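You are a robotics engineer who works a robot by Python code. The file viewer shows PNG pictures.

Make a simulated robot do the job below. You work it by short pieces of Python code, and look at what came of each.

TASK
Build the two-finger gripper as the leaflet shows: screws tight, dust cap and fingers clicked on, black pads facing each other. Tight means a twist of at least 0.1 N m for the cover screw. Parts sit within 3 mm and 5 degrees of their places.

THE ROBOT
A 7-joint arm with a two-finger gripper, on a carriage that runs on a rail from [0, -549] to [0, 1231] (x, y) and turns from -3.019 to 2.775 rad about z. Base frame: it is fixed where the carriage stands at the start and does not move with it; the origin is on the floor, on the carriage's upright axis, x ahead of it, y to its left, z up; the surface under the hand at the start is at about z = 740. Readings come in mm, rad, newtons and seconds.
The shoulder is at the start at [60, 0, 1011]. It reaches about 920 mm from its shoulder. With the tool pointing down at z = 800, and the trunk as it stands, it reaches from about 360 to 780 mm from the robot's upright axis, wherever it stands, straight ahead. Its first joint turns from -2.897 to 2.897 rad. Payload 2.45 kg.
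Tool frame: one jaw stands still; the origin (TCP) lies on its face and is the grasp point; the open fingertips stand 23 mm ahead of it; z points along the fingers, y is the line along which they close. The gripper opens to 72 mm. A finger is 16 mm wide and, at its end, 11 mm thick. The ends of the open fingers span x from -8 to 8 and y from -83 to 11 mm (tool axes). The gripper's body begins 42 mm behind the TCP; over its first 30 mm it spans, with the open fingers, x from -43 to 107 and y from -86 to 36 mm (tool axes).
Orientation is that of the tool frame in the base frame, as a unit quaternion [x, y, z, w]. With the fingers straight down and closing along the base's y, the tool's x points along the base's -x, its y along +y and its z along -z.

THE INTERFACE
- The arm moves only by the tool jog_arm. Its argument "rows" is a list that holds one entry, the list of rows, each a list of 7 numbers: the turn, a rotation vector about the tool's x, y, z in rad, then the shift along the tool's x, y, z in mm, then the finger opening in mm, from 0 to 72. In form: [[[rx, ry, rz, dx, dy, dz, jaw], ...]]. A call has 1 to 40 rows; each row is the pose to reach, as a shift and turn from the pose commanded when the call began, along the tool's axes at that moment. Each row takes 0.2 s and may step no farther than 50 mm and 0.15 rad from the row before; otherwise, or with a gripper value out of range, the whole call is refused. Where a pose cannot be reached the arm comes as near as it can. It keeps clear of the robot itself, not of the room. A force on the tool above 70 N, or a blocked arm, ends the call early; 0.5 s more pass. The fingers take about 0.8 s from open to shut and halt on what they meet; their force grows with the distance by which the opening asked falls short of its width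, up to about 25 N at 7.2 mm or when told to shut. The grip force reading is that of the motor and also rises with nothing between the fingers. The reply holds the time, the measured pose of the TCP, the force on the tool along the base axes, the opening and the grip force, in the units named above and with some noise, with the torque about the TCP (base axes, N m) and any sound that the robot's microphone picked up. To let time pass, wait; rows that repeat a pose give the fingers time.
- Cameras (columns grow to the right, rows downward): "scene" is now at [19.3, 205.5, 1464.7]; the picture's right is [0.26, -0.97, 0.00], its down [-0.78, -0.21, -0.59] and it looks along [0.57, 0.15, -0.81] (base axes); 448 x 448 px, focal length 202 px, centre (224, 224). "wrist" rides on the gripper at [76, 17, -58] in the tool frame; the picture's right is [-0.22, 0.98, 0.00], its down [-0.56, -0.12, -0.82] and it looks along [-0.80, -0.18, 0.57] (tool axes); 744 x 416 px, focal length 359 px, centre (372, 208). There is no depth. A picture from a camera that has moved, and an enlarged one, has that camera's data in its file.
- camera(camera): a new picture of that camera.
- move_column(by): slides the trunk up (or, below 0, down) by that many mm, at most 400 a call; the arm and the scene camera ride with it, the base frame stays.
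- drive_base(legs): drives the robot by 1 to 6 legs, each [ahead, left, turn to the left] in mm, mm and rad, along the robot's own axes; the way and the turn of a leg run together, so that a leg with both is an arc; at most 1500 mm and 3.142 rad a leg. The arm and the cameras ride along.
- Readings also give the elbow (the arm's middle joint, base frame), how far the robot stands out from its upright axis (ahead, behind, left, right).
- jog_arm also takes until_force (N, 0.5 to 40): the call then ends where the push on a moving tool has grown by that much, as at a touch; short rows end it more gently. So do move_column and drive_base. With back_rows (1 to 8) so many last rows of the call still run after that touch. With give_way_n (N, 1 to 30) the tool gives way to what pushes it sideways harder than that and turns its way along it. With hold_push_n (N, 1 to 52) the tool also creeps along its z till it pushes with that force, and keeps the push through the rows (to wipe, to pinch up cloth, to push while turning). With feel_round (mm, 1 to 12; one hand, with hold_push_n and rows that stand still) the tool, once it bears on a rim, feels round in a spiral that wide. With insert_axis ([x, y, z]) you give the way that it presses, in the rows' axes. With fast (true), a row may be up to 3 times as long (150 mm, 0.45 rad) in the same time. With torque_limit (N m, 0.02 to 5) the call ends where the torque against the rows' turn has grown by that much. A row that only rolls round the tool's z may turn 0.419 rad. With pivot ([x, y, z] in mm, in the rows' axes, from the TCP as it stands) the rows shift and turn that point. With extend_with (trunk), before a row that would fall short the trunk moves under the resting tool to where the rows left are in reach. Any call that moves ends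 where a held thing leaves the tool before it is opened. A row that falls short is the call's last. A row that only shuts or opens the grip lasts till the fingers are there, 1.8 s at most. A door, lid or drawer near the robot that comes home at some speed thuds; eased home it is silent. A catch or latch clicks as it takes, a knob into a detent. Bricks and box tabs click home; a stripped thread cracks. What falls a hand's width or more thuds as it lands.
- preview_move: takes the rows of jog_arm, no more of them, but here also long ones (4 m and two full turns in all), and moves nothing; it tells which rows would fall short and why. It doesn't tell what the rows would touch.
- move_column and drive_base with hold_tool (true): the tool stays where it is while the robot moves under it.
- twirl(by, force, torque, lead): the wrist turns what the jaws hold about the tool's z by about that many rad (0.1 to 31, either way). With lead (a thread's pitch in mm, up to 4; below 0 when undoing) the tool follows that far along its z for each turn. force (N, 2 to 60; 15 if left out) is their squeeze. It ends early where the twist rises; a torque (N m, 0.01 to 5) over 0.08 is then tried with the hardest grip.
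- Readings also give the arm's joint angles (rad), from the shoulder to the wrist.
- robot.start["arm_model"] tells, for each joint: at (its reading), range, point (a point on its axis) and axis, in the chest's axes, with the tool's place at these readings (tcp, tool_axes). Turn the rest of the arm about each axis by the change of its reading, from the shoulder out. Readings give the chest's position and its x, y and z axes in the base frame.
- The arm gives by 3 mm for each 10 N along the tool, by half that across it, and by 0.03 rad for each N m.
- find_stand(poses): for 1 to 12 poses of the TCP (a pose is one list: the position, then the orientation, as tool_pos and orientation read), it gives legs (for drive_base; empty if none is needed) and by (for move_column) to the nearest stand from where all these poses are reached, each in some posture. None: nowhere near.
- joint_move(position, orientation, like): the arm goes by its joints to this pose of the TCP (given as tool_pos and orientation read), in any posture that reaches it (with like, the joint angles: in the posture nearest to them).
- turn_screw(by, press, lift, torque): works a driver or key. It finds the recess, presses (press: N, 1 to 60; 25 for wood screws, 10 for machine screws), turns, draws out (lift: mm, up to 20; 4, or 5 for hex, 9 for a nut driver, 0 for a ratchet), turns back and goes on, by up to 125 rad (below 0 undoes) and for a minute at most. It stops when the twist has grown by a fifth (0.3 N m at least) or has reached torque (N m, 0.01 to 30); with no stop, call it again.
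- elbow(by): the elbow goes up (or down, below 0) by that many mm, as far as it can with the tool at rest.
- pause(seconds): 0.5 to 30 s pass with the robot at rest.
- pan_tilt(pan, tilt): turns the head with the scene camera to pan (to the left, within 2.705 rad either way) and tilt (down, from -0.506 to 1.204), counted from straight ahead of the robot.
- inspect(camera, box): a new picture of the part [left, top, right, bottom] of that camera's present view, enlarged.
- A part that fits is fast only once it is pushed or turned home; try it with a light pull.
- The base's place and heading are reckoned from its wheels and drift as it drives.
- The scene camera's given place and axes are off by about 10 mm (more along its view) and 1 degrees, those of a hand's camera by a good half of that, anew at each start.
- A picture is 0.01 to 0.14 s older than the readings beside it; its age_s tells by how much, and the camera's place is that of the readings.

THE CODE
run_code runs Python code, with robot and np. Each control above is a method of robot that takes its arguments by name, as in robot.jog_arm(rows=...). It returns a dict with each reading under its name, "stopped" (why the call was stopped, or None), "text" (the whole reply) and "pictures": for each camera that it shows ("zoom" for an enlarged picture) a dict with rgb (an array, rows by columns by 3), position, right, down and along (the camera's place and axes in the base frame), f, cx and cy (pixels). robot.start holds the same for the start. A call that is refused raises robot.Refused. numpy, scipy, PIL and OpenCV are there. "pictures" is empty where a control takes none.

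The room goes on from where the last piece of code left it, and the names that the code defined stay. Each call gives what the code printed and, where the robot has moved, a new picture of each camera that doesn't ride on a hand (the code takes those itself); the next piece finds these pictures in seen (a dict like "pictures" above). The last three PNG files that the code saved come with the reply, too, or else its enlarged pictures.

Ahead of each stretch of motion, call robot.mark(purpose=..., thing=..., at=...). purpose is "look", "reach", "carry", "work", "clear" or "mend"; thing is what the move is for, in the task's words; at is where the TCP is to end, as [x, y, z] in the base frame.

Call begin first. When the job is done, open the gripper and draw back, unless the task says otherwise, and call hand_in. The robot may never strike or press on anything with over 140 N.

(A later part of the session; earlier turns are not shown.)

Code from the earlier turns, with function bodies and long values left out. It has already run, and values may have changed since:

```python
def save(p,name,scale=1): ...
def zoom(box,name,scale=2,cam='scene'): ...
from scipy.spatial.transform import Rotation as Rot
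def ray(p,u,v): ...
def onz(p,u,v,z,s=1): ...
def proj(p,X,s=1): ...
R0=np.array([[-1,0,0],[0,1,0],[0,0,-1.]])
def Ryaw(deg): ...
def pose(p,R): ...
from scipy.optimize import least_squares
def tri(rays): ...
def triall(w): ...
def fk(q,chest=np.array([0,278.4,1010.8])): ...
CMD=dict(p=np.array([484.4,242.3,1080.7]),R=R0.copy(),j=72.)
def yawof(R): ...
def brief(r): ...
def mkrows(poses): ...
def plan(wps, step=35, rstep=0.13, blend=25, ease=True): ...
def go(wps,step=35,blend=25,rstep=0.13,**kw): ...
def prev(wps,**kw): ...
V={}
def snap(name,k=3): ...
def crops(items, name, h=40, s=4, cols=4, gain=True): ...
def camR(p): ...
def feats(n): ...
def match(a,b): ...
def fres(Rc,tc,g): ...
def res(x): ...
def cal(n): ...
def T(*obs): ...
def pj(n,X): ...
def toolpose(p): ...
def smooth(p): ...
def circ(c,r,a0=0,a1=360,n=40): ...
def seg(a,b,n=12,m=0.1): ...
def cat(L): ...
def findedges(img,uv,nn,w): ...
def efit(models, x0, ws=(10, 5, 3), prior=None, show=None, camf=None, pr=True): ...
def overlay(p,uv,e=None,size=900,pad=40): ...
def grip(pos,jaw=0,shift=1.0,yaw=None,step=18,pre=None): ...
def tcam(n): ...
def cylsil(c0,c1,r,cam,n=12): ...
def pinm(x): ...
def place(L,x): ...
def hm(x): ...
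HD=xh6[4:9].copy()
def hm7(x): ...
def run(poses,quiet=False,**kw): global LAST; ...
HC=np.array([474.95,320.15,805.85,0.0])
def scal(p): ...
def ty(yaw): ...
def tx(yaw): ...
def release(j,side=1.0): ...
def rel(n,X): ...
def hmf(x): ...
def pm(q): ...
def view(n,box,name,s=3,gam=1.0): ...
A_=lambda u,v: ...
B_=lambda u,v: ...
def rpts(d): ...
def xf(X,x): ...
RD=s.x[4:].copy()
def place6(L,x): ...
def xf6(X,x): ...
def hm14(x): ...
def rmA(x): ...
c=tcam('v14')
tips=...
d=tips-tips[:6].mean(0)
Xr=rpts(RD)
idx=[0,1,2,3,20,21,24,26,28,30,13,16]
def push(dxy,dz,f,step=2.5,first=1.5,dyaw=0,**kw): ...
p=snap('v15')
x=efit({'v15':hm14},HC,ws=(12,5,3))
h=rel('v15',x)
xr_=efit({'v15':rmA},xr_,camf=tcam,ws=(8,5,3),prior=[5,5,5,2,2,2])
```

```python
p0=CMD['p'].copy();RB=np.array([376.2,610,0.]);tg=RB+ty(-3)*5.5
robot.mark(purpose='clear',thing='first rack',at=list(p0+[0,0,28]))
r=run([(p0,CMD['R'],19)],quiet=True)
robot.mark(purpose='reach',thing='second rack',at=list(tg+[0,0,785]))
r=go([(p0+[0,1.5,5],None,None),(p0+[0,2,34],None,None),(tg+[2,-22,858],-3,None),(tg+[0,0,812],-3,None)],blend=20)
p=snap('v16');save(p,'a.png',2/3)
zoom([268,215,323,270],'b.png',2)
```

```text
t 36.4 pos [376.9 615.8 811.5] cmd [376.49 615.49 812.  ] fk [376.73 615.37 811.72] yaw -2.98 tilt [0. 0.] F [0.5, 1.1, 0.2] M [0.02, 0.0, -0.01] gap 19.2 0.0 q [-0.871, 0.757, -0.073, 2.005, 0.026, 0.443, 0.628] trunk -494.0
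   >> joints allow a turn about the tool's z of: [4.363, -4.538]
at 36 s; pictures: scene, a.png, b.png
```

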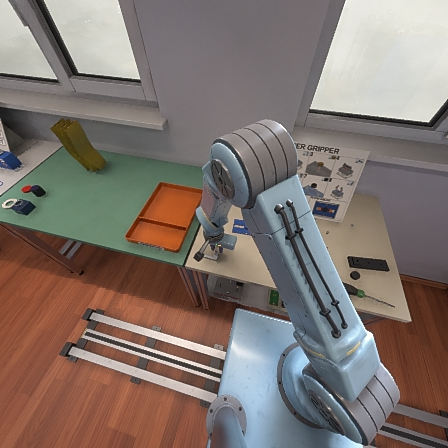

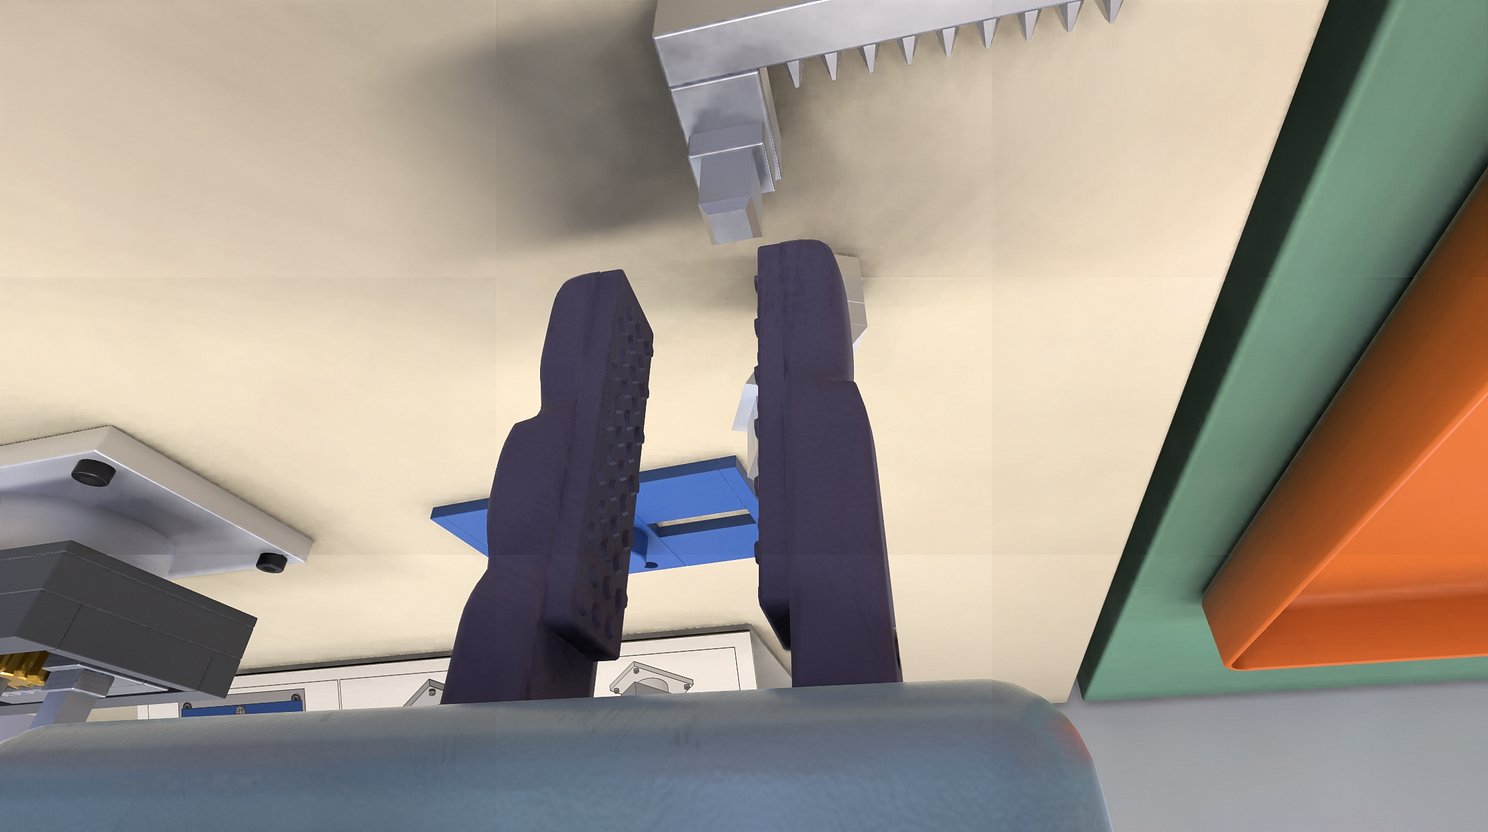

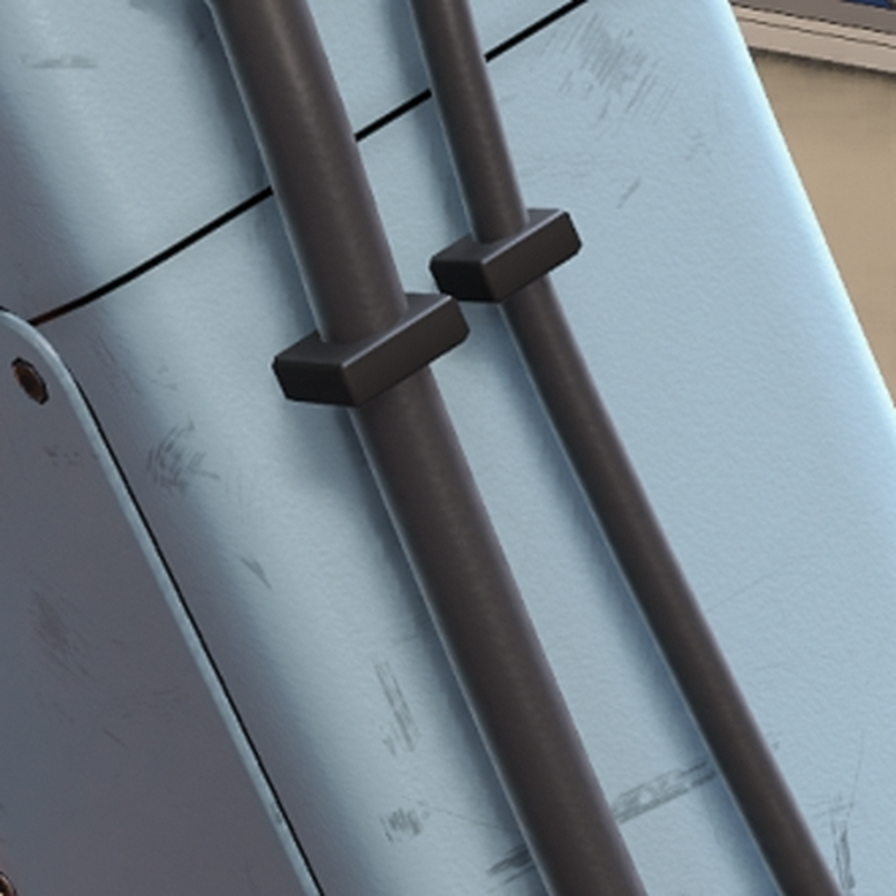

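```python
def rmB(x):
    bf,bw,hh,xb,xr,sx,sy,hs,px,py,hc,ch,ht,L,xt,t0=RD;a=px-ch
    x=list(x)+[0,0]
    return place6([seg((xb,bw,hh),(xb,-L,hh),24),seg((xr,-9,hh),(xr,-L,hh),30),seg((xb,bw,hh),(6,bw,hh),10),seg((-a,-a,ht),(-a,a,ht),8),seg((a,-a,ht),(a,a,ht),8),seg((px,-py,hc),(px,py,hc),8),seg((px,py,hs+4),(px,py,hc),8),seg((-px,-py,hs+5),(-px,-py,hc),8),seg((px,py,hc),(-px,py,hc),6),seg((xb,-L,hh),(xr,-L,hh),6)],x)
c=cal('v16');Xr=rpts(RD)
uv=np.array([(654,38),(669,90),(797,87),(834,80),(871.5,72),(909.5,64),(948,56),(987.5,47.5),(1028,39),(1069,30.5),(1111.5,22),(715,244),(751,238)])*1.5
X=Xr[[4,5,22,23,24,25,26,27,28,29,30,17,16]]
s=least_squares(lambda x:(proj(c,xf(X,x))-uv).ravel(),[376,610,740,177]);print(s.x,np.std(s.fun))
xB=efit({'v16':rmB},s.x,ws=(5,3),show='a.png');print(rel('v16',xB),rel('v16',s.x),toolpose(V['v16'])[0])
```

```text
[375.84 610.18 740.22 177.42] 1.273638547103417
fit [375.51 610.33 740.68 177.61] sd [0.15 0.06 0.2  0.09] med|res| 0.36 n 91
[ -0.67  -5.23 -71.44] [ -0.34  -5.37 -71.9 ] [376.41 615.44 812.13]
at 36 s; pictures: a.png
```

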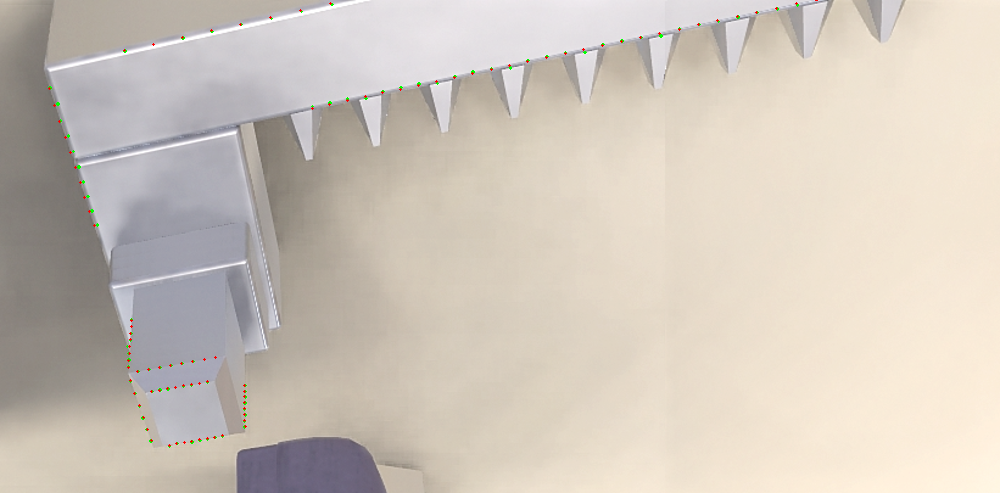

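```python
tg=CMD['p']+tx(-3)*-0.5+ty(-3)*0.2;tg[2]=785.4
r=grip(tg,shift=0.8,yaw=-2.45)
if 7.5<r['finger_gap']<10.5:
    th=HC[:3]*[1,1,0]+[0.0,-42+4.3,0]
    robot.mark(purpose='carry',thing='second rack',at=list(th+[0,0,836.5]))
    r=go([(tg*[1,1,0]+[0,0,850],None,None),(tg*[1,1,0]+[10,-70,890],-1,None),(th+[-3,22,890],0,None),(th+[0,0,858],0,None)],blend=25,step=42)
p=snap('v17');save(p,'a.png',2/3)
```

```text
t 38.1 pos [377.5 615.9 785.2] cmd [375.96 614.92 785.4 ] fk [377.31 613.83 786.13] yaw -2.52 tilt [0.   0.11] F [0.1, 0.1, -0.1] M [0.04, 0.01, 0.03] gap 8.3 24.5 q [-0.859, 0.813, -0.061, 2.002, 0.045, 0.38, 0.632] trunk -494.0
   >> joints allow a turn about the tool's z of: [3.665, -4.538]
t 41.3 pos [474.9 282.9 856.2] cmd [474.95 282.45 858.  ] fk [474.59 281.39 856.43] yaw -0.00 tilt [ 0.34 -0.23] F [0.2, 0.6, -2.0] M [0.0, -0.02, -0.01] gap 8.3 24.9 q [-0.028, 0.595, -0.024, 2.171, -0.082, 0.429, -0.124] trunk -494.0
   >> joints allow a turn about the tool's z of: [5.411, -3.84]
at 41 s; pictures: scene, a.png
```

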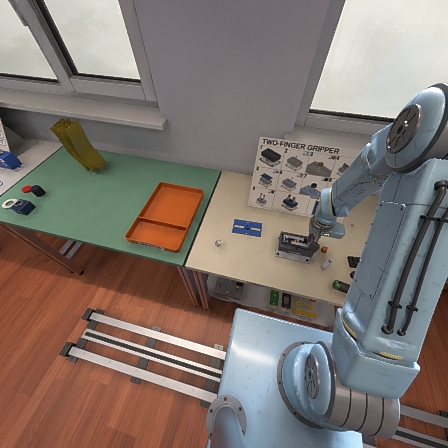

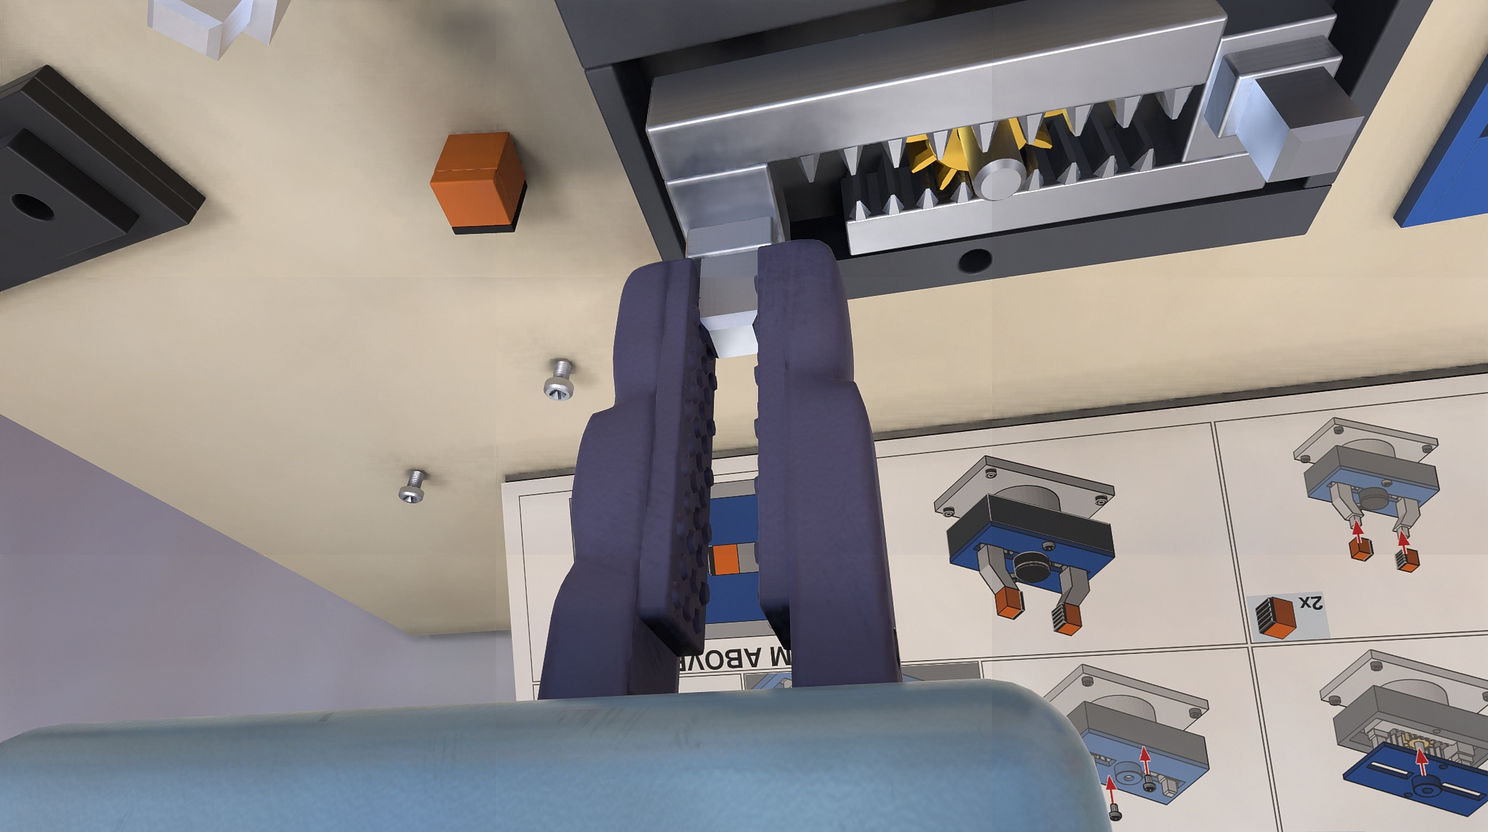

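```python
def hm17(x):
    W,pw,pl,d,r=HD
    return place([seg((-W,-62,0),(15,-62,0),20),seg((W,-22,0),(W,62,0),25),seg((W,62,0),(10,62,0),8),seg((-8,62,0),(0,62,0),4),
      seg((-pw,-pl,0),(-pw,-20,0),20),seg((10,-pl,0),(-pw,-pl,0),10),circ((30,0,0),x[4],n=24)],x)
x=efit({'v17':hm17},list(HC)+[3.2],ws=(12,5,3),show='a.png');h=rel('v17',x);hy=x[3]-yawof(toolpose(V['v17'])[1]);print(h,hy)
c=tcam('v17')
uv=np.array([(646,129),(666,182),(810.5,182),(853.5,174),(897,167),(941,159),(986.5,151),(1033,143),(1080,135),(1127.5,127),(1177,118.5),(717,357.5),(1227,15)])*1.5
X=Xr[[4,5,22,23,24,25,26,27,28,29,30,17,20]]
s=least_squares(lambda x:np.r_[(proj(c,xf6(X,x))-uv).ravel(),x[4:]/0.5],[0,-4.4,-45,180,0,0]);print(s.x,np.std(s.fun))
def rmB2(x):
    bf,bw,hh,xb,xr,sx,sy,hs,px,py,hc,ch,ht,L,xt,t0=RD;a=px-ch
    return place6([seg((xb,bw,0),(xb,-40,0),20),seg((xb,bw,hh),(6,bw,hh),10),seg((-a,-1,ht),(-a,a,ht),8),seg((a,-a,ht),(a,a,ht),8),seg((px,-py,hc),(px,py,hc),8),seg((xb,-L,hh),(xr,-L,hh),6),seg((xb,bw,0),(xb,bw,hh),6)]+[seg((xr,-t0-6.283*k-2.2,hh),(xr,-t0-6.283*k-4,hh),3) for k in range(8)],x)
xr_=efit({'v17':rmB2},s.x,camf=tcam,ws=(5,3),show='b.png',prior=[5,5,5,2,.7,.7])
for xx in (s.x,xr_): print(xf6([(0,0,0),(RD[3],RD[1],0),(RD[3],-RD[13],0),(RD[14],-41.94,0)],xx)-h)
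view('v17',[1320,130,1640,330],'c.png',3,0.7)
```

```text
fit [474.91 320.03 805.4    0.12   3.3 ] sd [0.04 0.02 0.05 0.04 0.04] med|res| 0.20 n 111
[ -0.45  38.23 -50.93] 0.16641766505756642
[  0.05  -3.97 -45.76 180.32   0.53  -1.48] 1.0462976757467994
fit [ -0.4   -4.16 -45.52 180.09   0.1   -0.61] sd [0.11 0.07 0.27 0.23 0.3  0.31] med|res| 0.27 n 96
[[  0.5  -42.2    5.17]
 [-22.68 -50.17   4.5 ]
 [-23.1   24.22   5.18]
 [ -9.87  -0.32   5.29]]
[[  0.04 -42.39   5.41]
 [-23.18 -50.27   5.15]
 [-23.29  24.13   5.28]
 [-10.16  -0.47   5.38]]
at 41 s; pictures: a.png, b.png, c.png
```

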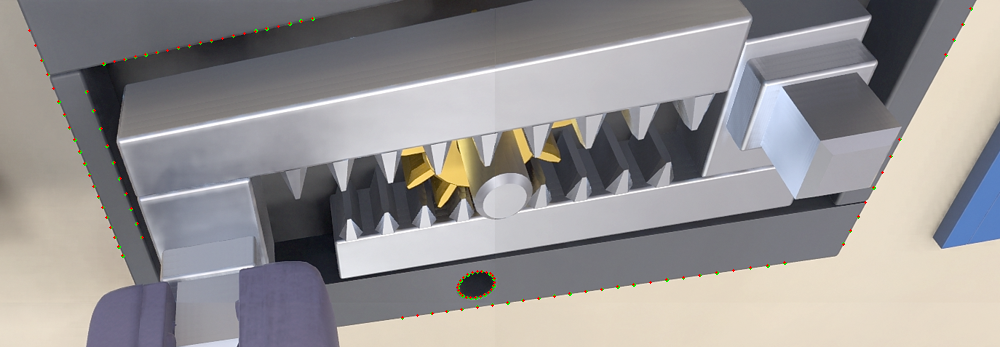

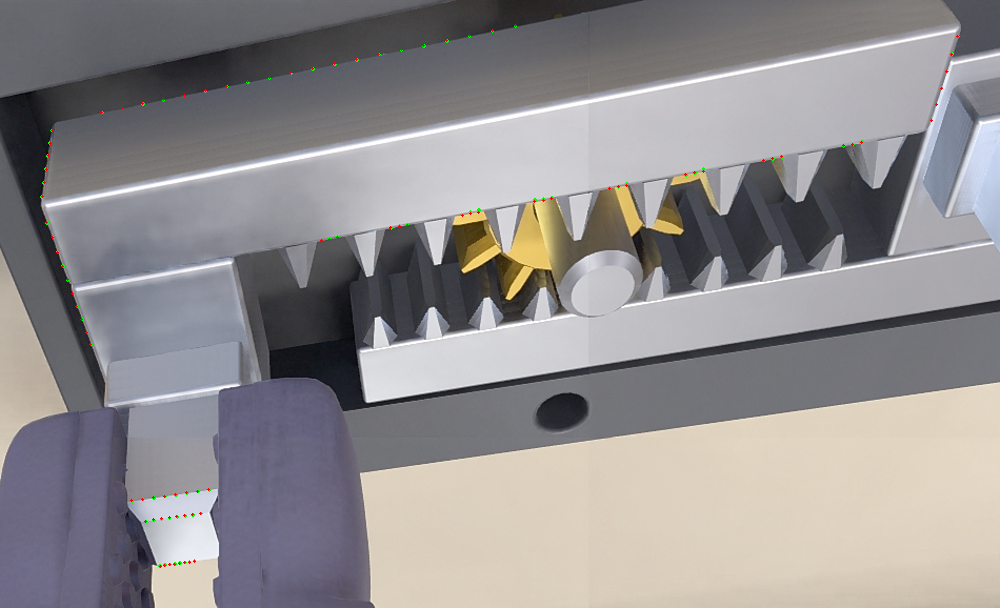

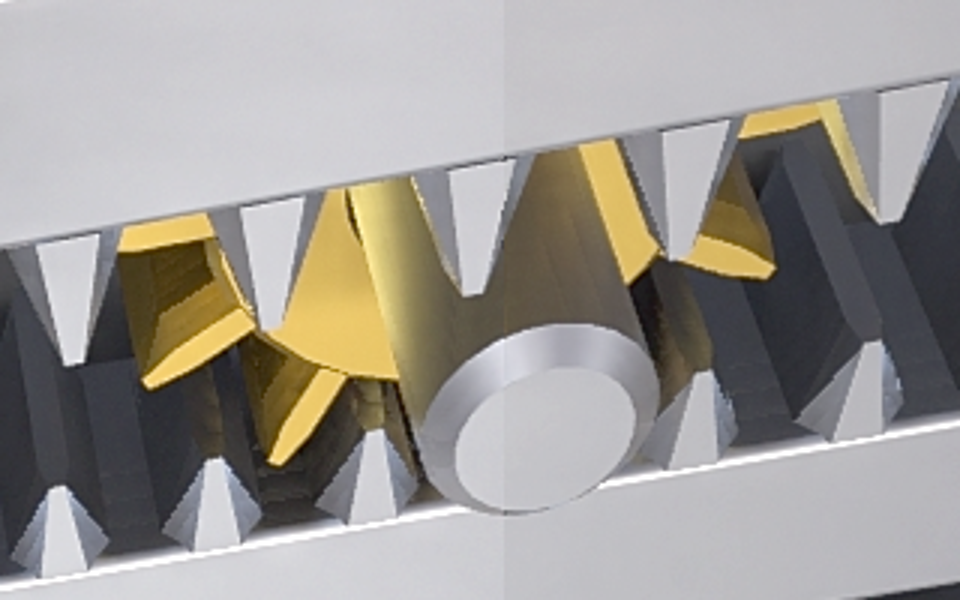

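```python
tips=np.array([onz(c,1320+u/3,130+v/3,h[2]-1.5) for u,v in [(145,385),(272,463),(773,272)]]);d=tips-h;ph=(np.degrees(np.arctan2(d[:,1],d[:,0]))+15)%30-15;print(np.linalg.norm(d[:,:2],axis=1),ph)
if abs(ph.mean())<4:
    r=push((-0.1,0.3),23.5,4,step=3,first=2)
    p=snap('v18');save(p,'a.png',2/3)
    x=efit({'v18':hm17},list(HC)+[3.3],ws=(12,5,3));h=rel('v18',x);print(h,x[3]-yawof(toolpose(V['v18'])[1]))
    xr_=efit({'v18':rmB2},xr_,camf=tcam,ws=(5,3),prior=[5,5,5,2,.7,.7]);print(xr_[:3]-h)
```

```text
[13.63 13.59 13.91] [0.53 0.29 1.09]
t 43.8 pos [474.1 283.7 838.6] cmd [474.85 282.75 834.5 ] fk [474.88 282.51 837.91] yaw -0.00 tilt [ 0.34 -0.11] F [0.6, -0.1, 0.0] M [-0.03, -0.06, -0.02] gap 8.3 25.4 q [-0.026, 0.639, -0.019, 2.173, -0.066, 0.375, -0.112] trunk -494.0
   >> joints allow a turn about the tool's z of: [5.411, -3.84]
   >> stopped in row 9: the force on the tool changed by as much as was asked; the commanded pose now lies on the row's line, as far along as the tool got
resync [474.85 282.75 838.14]
fit [475.1  320.61 805.72   0.46   3.3 ] sd [0.09 0.04 0.09 0.06 0.06] med|res| 0.64 n 96
[  0.21  37.58 -32.38] 0.4313874087731134
fit [ -0.84  -4.08 -45.65 179.63  -0.22   0.4 ] sd [0.3  0.12 0.24 0.39 0.4  0.41] med|res| 0.22 n 71
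[ -1.04 -41.66 -13.27]
at 44 s; pictures: scene, a.png
```

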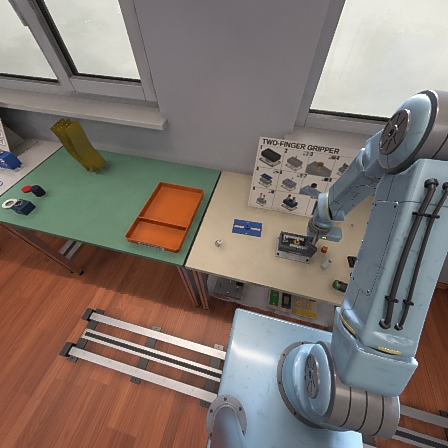

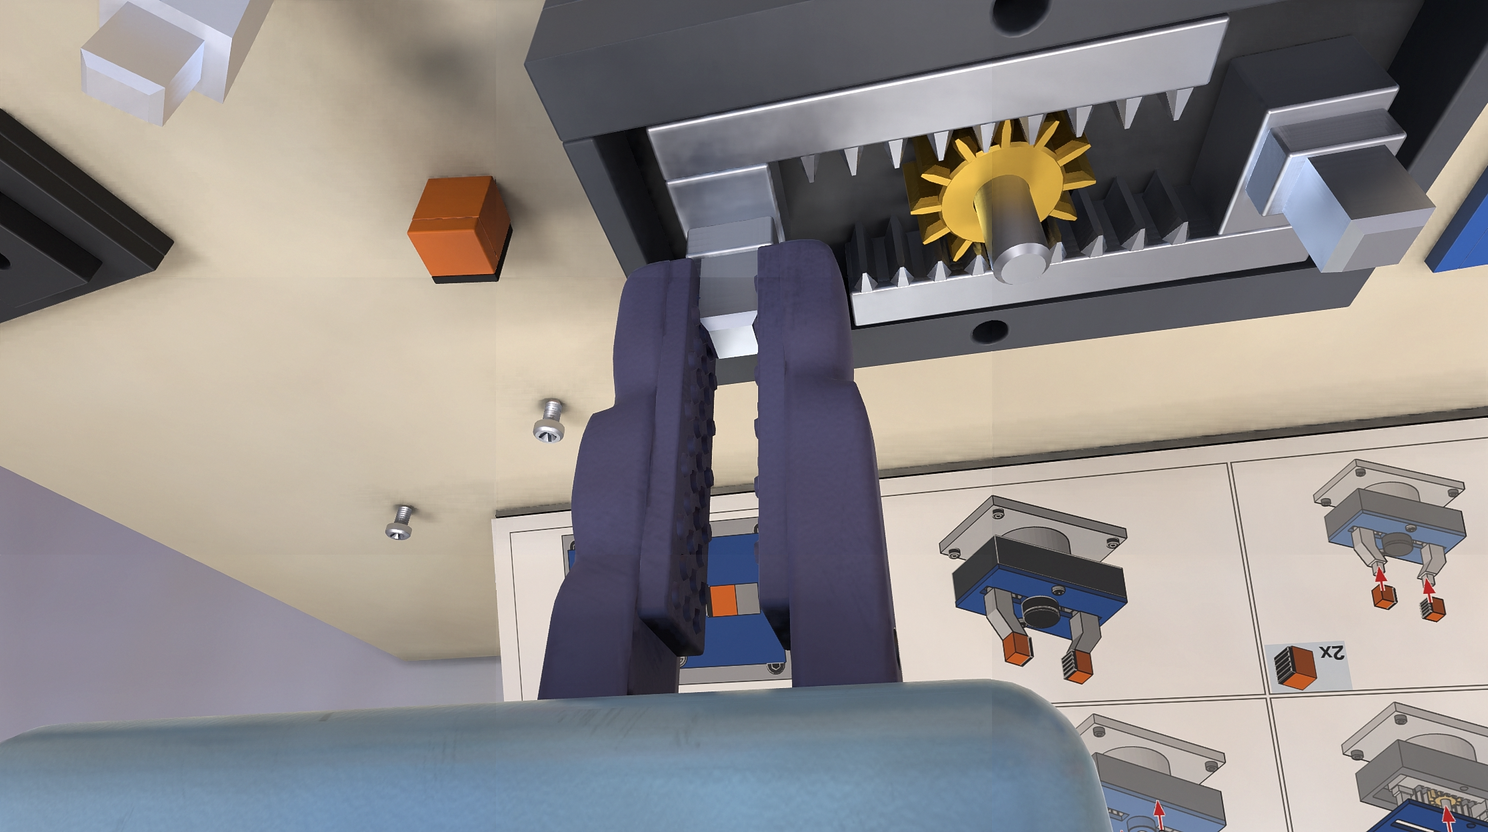

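```python
print('corner',T(('v14',1101*1.5,267*1.5),('v15',1109*1.5,324*1.5),('v7',1258*1.5,283*1.5),('v17',1401*1.5,226*1.5)))
print('boss hole',T(('v14',1394.5*1.5,148.5*1.5),('v15',1421*1.5,218*1.5)))
def cm14(x):
    t=x[4];R,hb,rh,rs,sw=x[5:10]
    return place([seg((36,-62,t),(36,25,t),20),seg((-36,-62,0),(36,-62,0),14),seg((-36,-62,t),(36,-62,t),14),seg((-36,-62,0),(-36,-20,0),10),circ((0,0,hb),rh,n=24),circ((30,0,t),rs,n=16),circ((0,0,hb),R,170,300,16),seg((-sw,-56,t),(-sw,-15,t),10),seg((sw,-56,t),(sw,-15,t),10),seg((sw,-54,0),(sw,-18,0),10)],x)
for n in ('v14','v15'): xc=efit({n:cm14},[537.3,516,740.7,3.6,4,12,14,4.3,3.4,6.1],ws=(12,6,3),prior=[5,5,.1,2,.5,1,1,1,1,1],show='a.png')
```

```text
corner (array([578.82, 457.56, 742.89]), 0.77)
boss hole (array([535.88, 514.68, 757.76]), 0.43)
fit [537.36 516.43 740.07   3.41   4.73  12.46  16.05   4.41   3.56   6.24] sd [0.14 0.1  0.22 0.07 0.1  0.1  0.12 0.04 0.07 0.05] med|res| 0.15 n 153
fit [537.83 516.05 740.29   3.38   4.72  12.53  16.01   4.4    3.56   6.23] sd [0.13 0.1  0.19 0.07 0.09 0.09 0.11 0.04 0.07 0.05] med|res| 0.13 n 154
at 44 s; pictures: a.png
```

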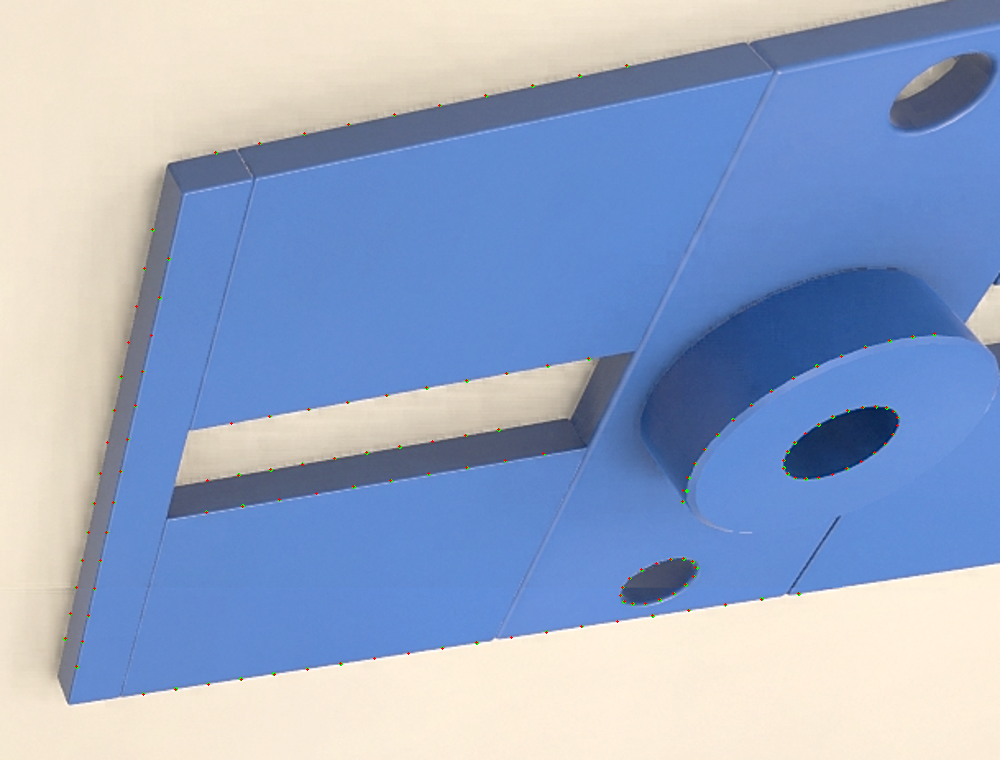

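```python
CD=xc[4:10].copy()
p0=CMD['p'].copy();CV=np.array([537.6,516.2,0.]);tg=CV+ty(3.4)*(12.5+2.3)
robot.mark(purpose='clear',thing='second rack',at=list(p0+[0,0,30]))
r=run([(p0,CMD['R'],19)],quiet=True)
robot.mark(purpose='reach',thing='cover',at=list(tg+[0,0,770]))
ps=plan([(p0+[0,1.5,5],None,None),(p0+[0,2,38],None,None),(tg+[-8,-25,862],3.4,36),(tg+[0,0,800],3.4,None),(tg+[0,0,770],3.4,None)],blend=22)
q=ps[-1][0]-ty(3.4)*1.8
r=run(ps+[(q,ps[-1][1],36),(q,ps[-1][1],0)])
p=snap('v19');save(p,'a.png',2/3)
zoom([268,215,323,270],'b.png',2)
```

```text
t 48.0 pos [536.8 530.4 770.2] cmd [536.83 529.18 770.  ] fk [536.17 529.25 769.56] yaw 3.32 tilt [-0.12  0.11] F [1.3, 0.0, -0.5] M [-0.04, -0.06, 0.05] gap 23.1 25.6 q [-0.51, 0.944, -0.038, 1.702, -0.08, 0.581, 0.222] trunk -494.0
   >> joints allow a turn about the tool's z of: [4.014, -4.014]
at 48 s; pictures: scene, a.png, b.png
```

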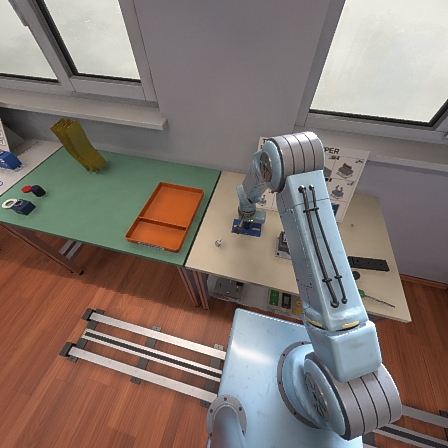

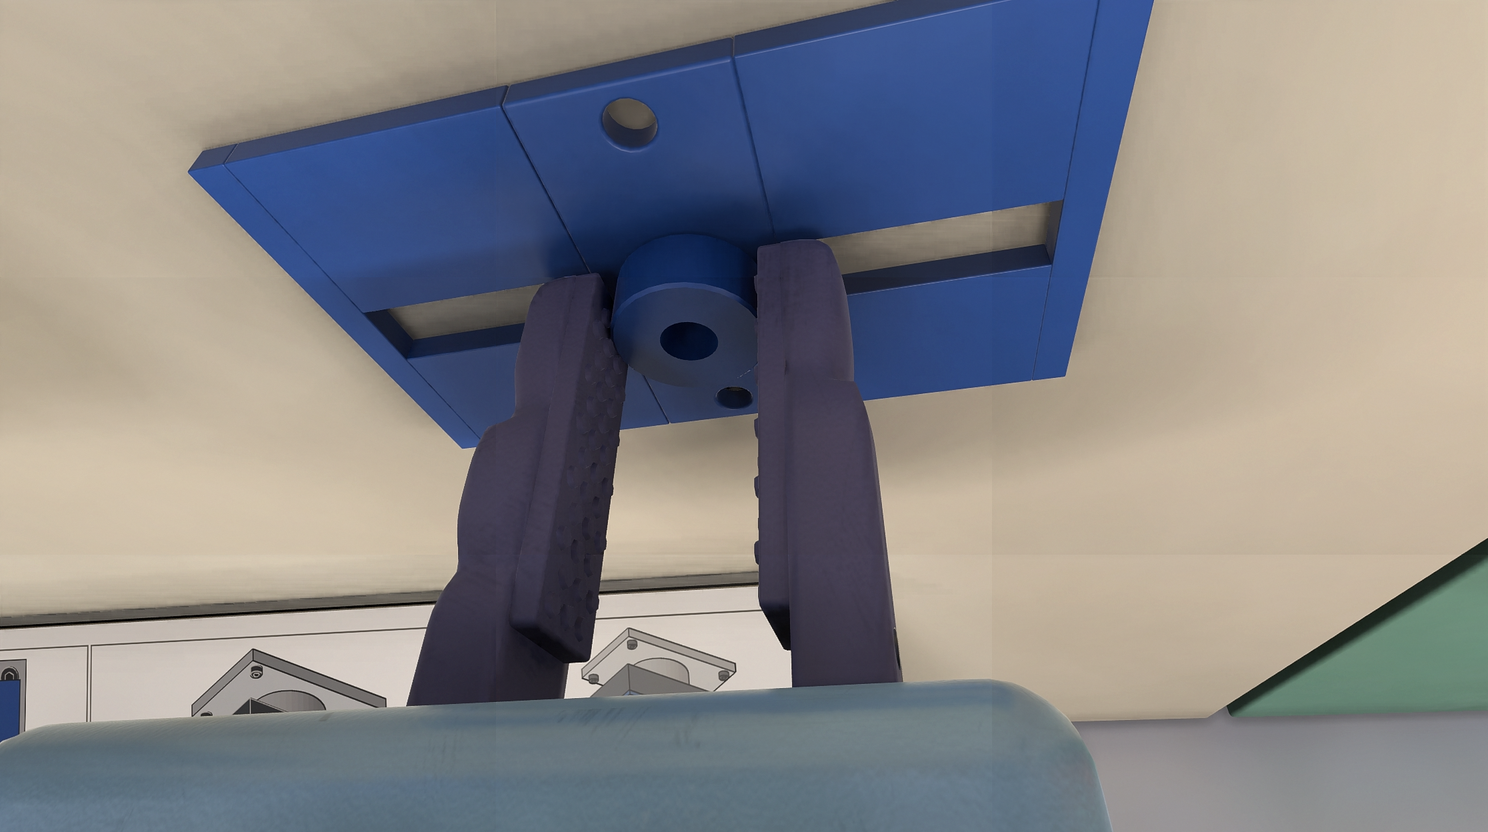

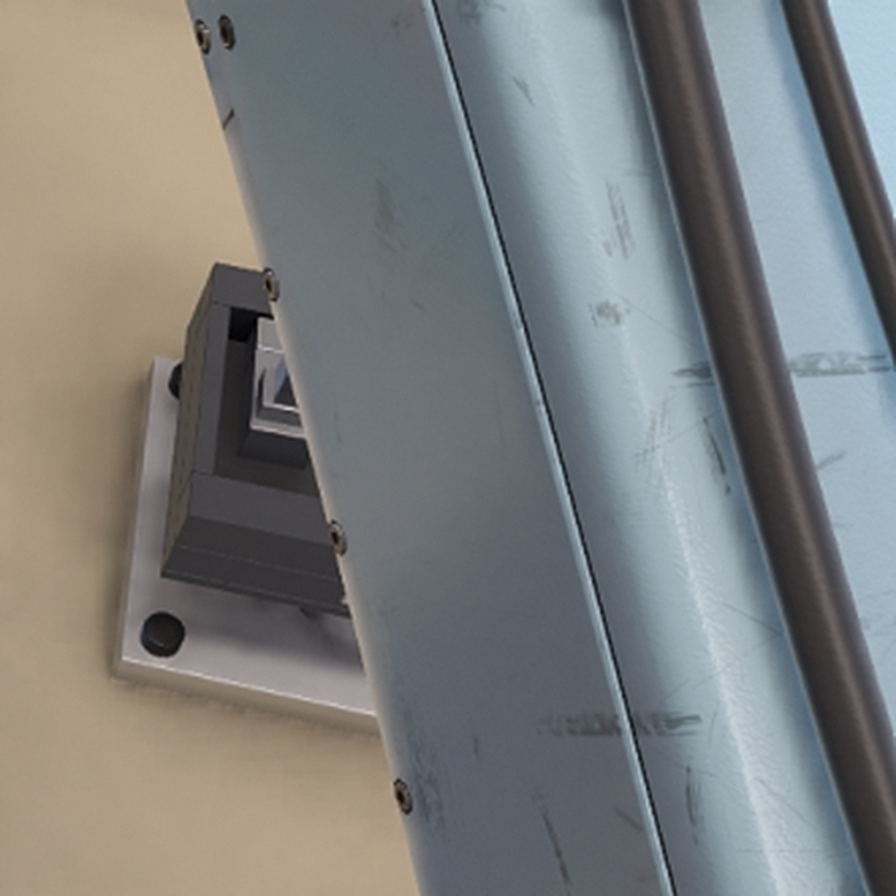

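```python
def cmH(x):
    t,R,hb,rh,rs,sw=CD
    return place6([seg((36,22,t),(36,62,t),14),seg((36,-15,t),(36,5,t),6),seg((-36,-62,t),(36,-62,t),20),seg((-25,62,t),(36,62,t),20),seg((-36,-62,0),(-36,40,0),30),circ((0,0,hb),rh,n=24),circ((-30,0,t),rs,n=16),seg((-sw,-56,t),(-sw,-35,t),8),seg((-sw,28,t),(-sw,56,t),8),seg((sw,28,0),(sw,54,0),8),seg((sw,-54,0),(sw,-38,0),8)],x)
xc=efit({'v19':cmH},[0,-12,-29.7,0,0,0],camf=tcam,ws=(14,6,3))
th=HC[:3]*[1,1,0]-[xc[0],xc[1],0];p0=CMD['p'].copy();yw=-xc[3]
robot.mark(purpose='carry',thing='cover',at=list(th+[0,0,835.5]))
r=go([(p0*[1,1,0]+[0,0,845],None,None),(p0*[1,1,0]+[-15,-45,882],2,None),(th+[5,18,882],yw,None),(th+[0,0,862],yw,None)],blend=28)
p=snap('v20');save(p,'a.png',2/3)
xc=efit({'v20':cmH},xc,camf=tcam,ws=(8,5,3))
```

```text
fit [  1.   -11.71 -29.96   0.12   0.04   0.01] sd [0.03 0.02 0.03 0.03 0.04 0.05] med|res| 0.11 n 162
t 50.7 pos [472.6 331.7 862.4] cmd [473.95 331.86 862.  ] fk [473.21 330.52 862.18] yaw 0.11 tilt [0.11 0.23] F [-0.4, -0.3, -1.7] M [0.0, 0.01, 0.01] gap 23.1 24.9 q [-0.148, 0.585, -0.03, 2.161, -0.065, 0.457, -0.04] trunk -494.0
   >> joints allow a turn about the tool's z of: [5.411, -3.84]
fit [  0.97 -11.71 -29.95   0.13   0.05  -0.01] sd [0.03 0.02 0.03 0.03 0.04 0.05] med|res| 0.16 n 162
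at 51 s; pictures: scene, a.png
```

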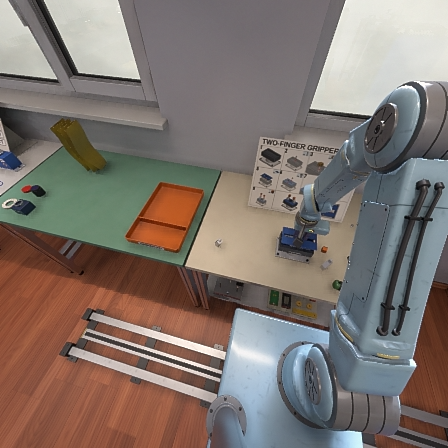

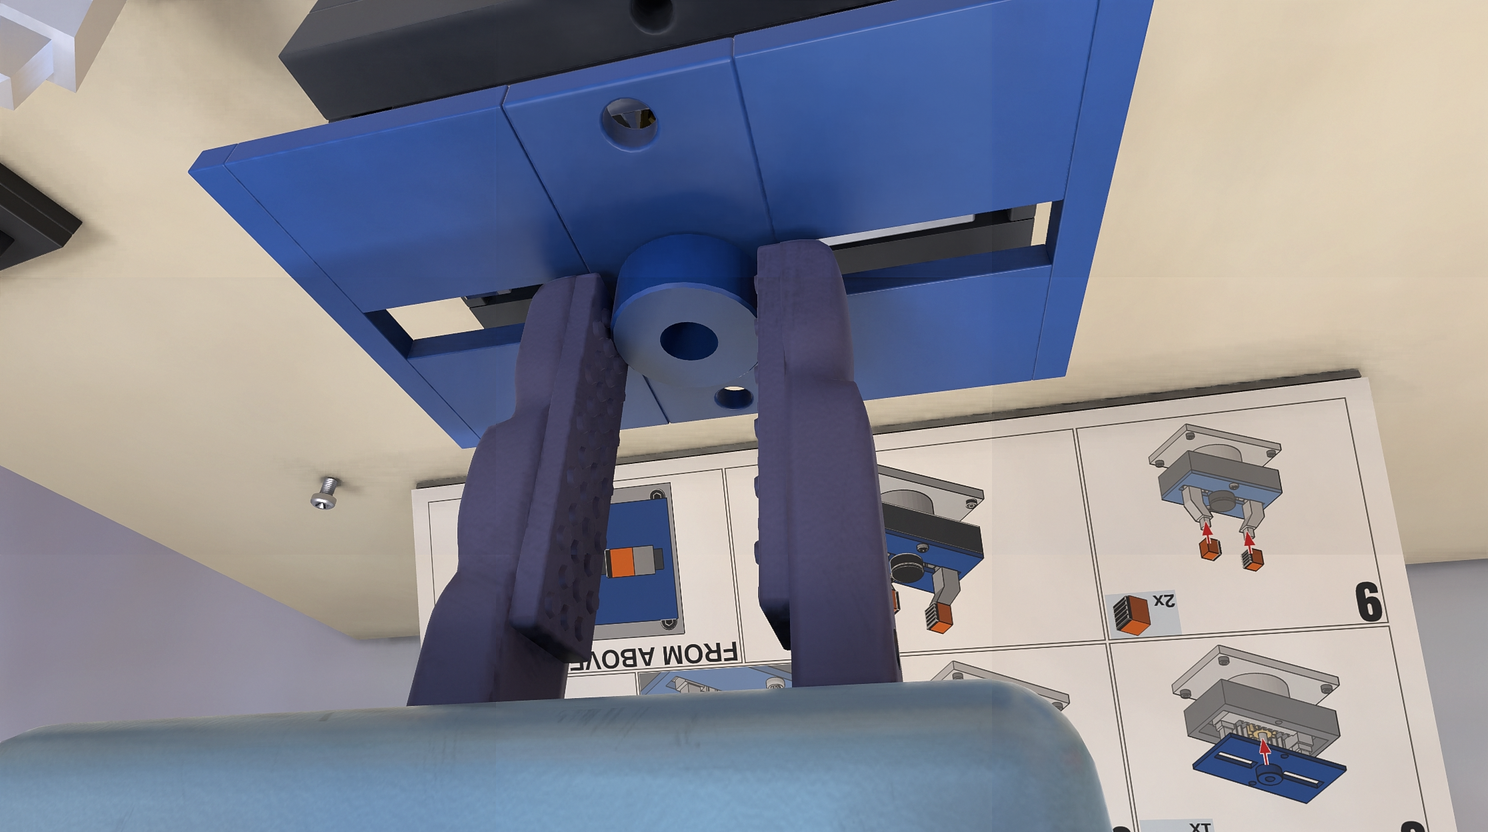

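```python
def hm20(x):
    W,pw,pl,d,r=HD
    return place([seg((-W,-62,0),(-20,-62,0),12),seg((-W,-62,0),(-W,-62,-12),8),seg((W,22,0),(W,60,0),14),seg((20,62,0),(34,62,0),8),seg((20,-62,0),(32,-62,0),8),seg((-W,-62,0),(-W,-22,0),14),circ((-30,0,0),3.3,-100,70,n=14)],x)
x=efit({'v20':hm20},HC,ws=(12,5,3),show='a.png',prior=[2,2,.4,.2]);h=rel('v20',x);hy=x[3]-yawof(toolpose(V['v20'])[1]);print(h,hy,h-xc[:3],toolpose(V['v20']))
```

```text
fit [474.66 320.01 805.81   0.11] sd [0.04 0.04 0.07 0.06] med|res| 0.16 n 70
[  1.54 -11.43 -56.53] 0.04537240570837242 [  0.57   0.28 -26.58] (array([473.02, 331.24, 862.37]), array([[-1., -0.,  0.],
       [-0.,  1.,  0.],
       [-0.,  0., -1.]]))
at 51 s; pictures: a.png
```

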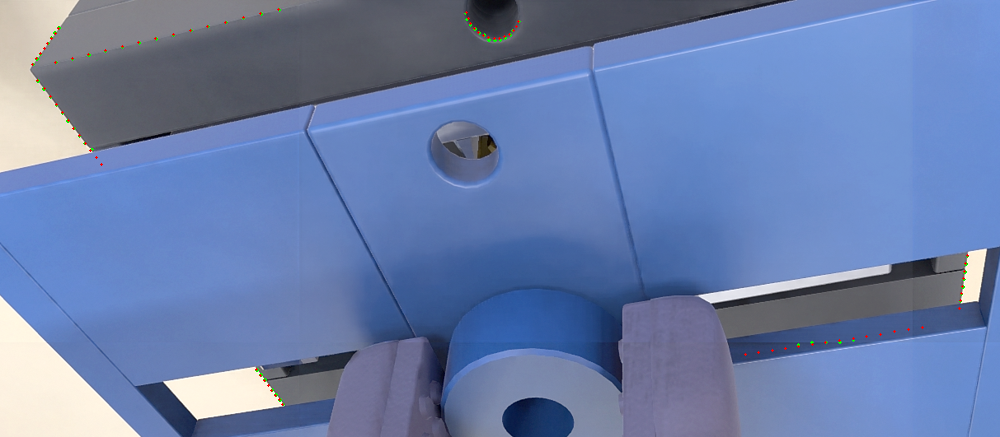

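```python
r=push((0.35,0.25),30,6,step=3,first=2)
p=snap('v21');save(p,'a.png',2/3)
xc=efit({'v21':cmH},xc,camf=tcam,ws=(8,5,3))
P,R=toolpose(V['v21']);print(P+R@R0@xc[:3])
```

```text
t 53.1 pos [475.  332.5 840.9] cmd [474.3  332.11 832.  ] fk [474.51 331.59 841.61] yaw 0.11 tilt [0.11 0.23] F [-0.1, -1.1, -0.4] M [0.04, 0.03, 0.0] gap 23.1 25.1 q [-0.145, 0.635, -0.024, 2.159, -0.049, 0.403, -0.026] trunk -494.0
   >> joints allow a turn about the tool's z of: [5.411, -3.84]
   >> stopped in row 10: the force on the tool changed by as much as was asked; the commanded pose now lies on the row's line, as far along as the tool got
resync [474.3  332.11 841.37]
fit [  0.56 -11.71 -29.78   0.19   0.01   1.94] sd [0.03 0.02 0.03 0.03 0.03 0.05] med|res| 0.19 n 158
[475.34 320.43 811.73]
at 53 s; pictures: scene, a.png
```

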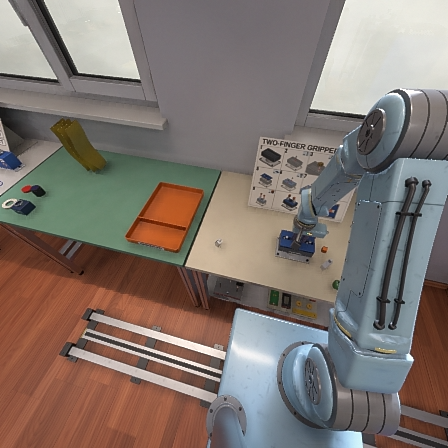

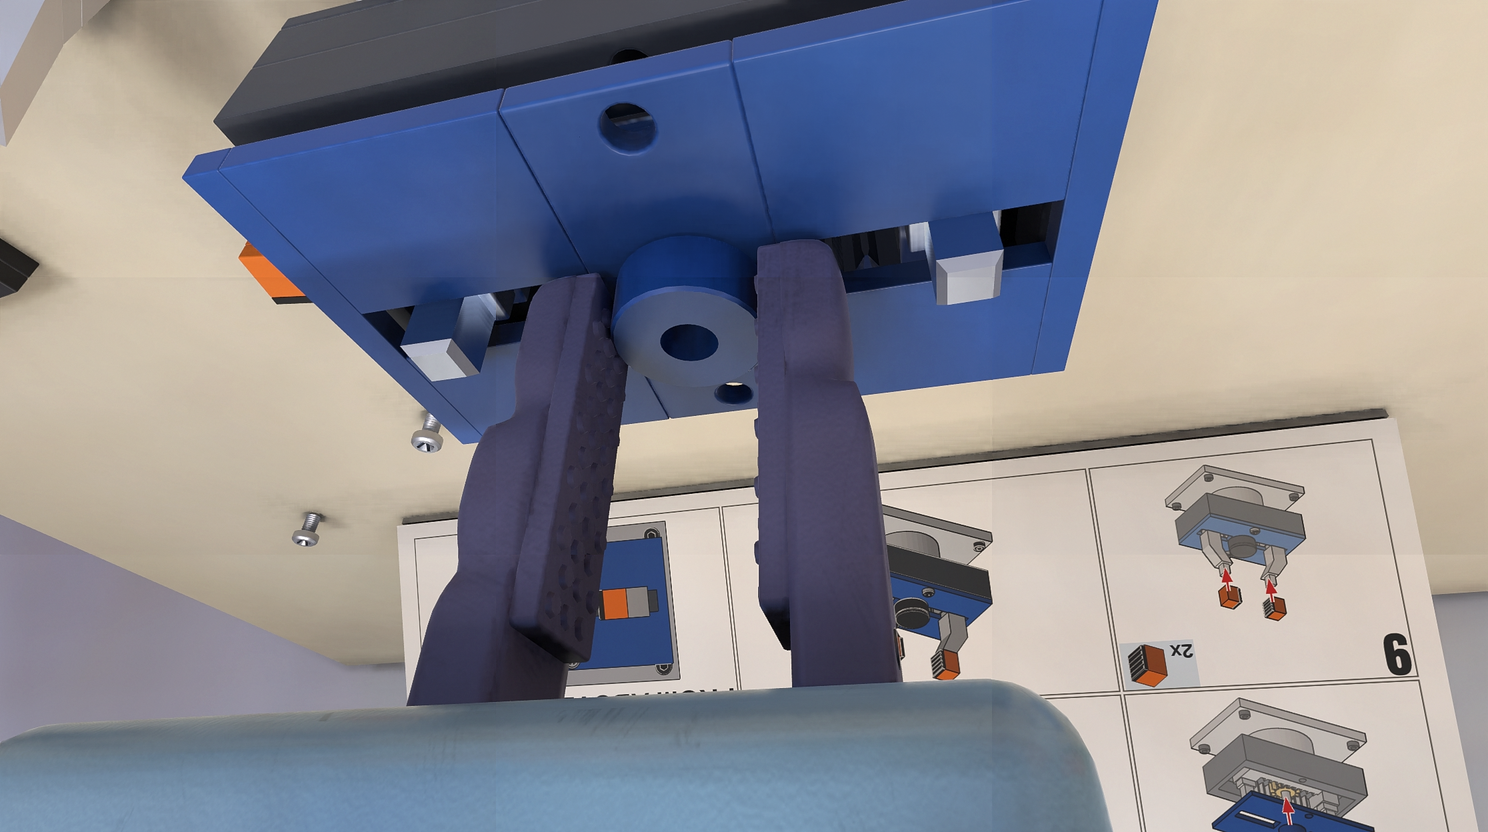

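```python
def postm(x):
    px=4.5;a=3.2;dz=1.5
    return place([seg((-px,-px,-dz),(-px,px,-dz),8),seg((-a,-a,0),(-a,a,0),8),seg((a,-a,0),(a,a,0),8),seg((-a,a,0),(a,a,0),8),seg((-a,-a,0),(a,-a,0),8),seg((-px,px,-dz),(px,px,-dz),8),seg((-px,px,-dz),(-px,px,-8),6),seg((-px,-px,-dz),(-px,-px,-8),6)],x)
def hm21(x):
    W,pw,pl,d,r=HD
    return place([seg((-W,-62,0),(-31,-62,0),8),seg((-W,-62,0),(-W,-62,-25),12),seg((-W,-62,0),(-W,-5,0),24),circ((-30,0,0),3.3,150,210,n=8)],x)
x=efit({'v21':hm21},HC,ws=(12,5,3),prior=[2,2,.2,.1]);h=rel('v21',x);print(h,xc[:3]-h)
pa=efit({'v21':postm},list(h+[0,42,20.5])+[0],camf=tcam,ws=(12,5,3),prior=[2,2,.1,1],show='a.png')
pb=efit({'v21':postm},list(h+[-0.5,-42,20.5])+[0],camf=tcam,ws=(12,5,3),prior=[2,2,.1,1],show='b.png')
print(pa[:3]-h,pb[:3]-h, xf6([(0,42,0),(0,-42,0)],xc)-h)
```

```text
fit [474.84 320.09 805.47   0.02] sd [0.09 0.17 0.19 0.04] med|res| 0.10 n 56
[  0.05 -12.08 -36.04] [0.51 0.36 6.26]
fit [ -1.26  30.05 -15.12   0.71] sd [0.29 0.07 0.29 0.34] med|res| 0.09 n 64
fit [ -0.51 -53.45 -14.76  -0.12] sd [0.35 0.31 0.34 0.36] med|res| 0.09 n 64
[-1.31 42.13 20.93] [ -0.56 -41.37  21.29] [[  0.37  42.36   6.28]
 [  0.65 -41.64   6.25]]
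at 53 s; pictures: a.png, b.png
```

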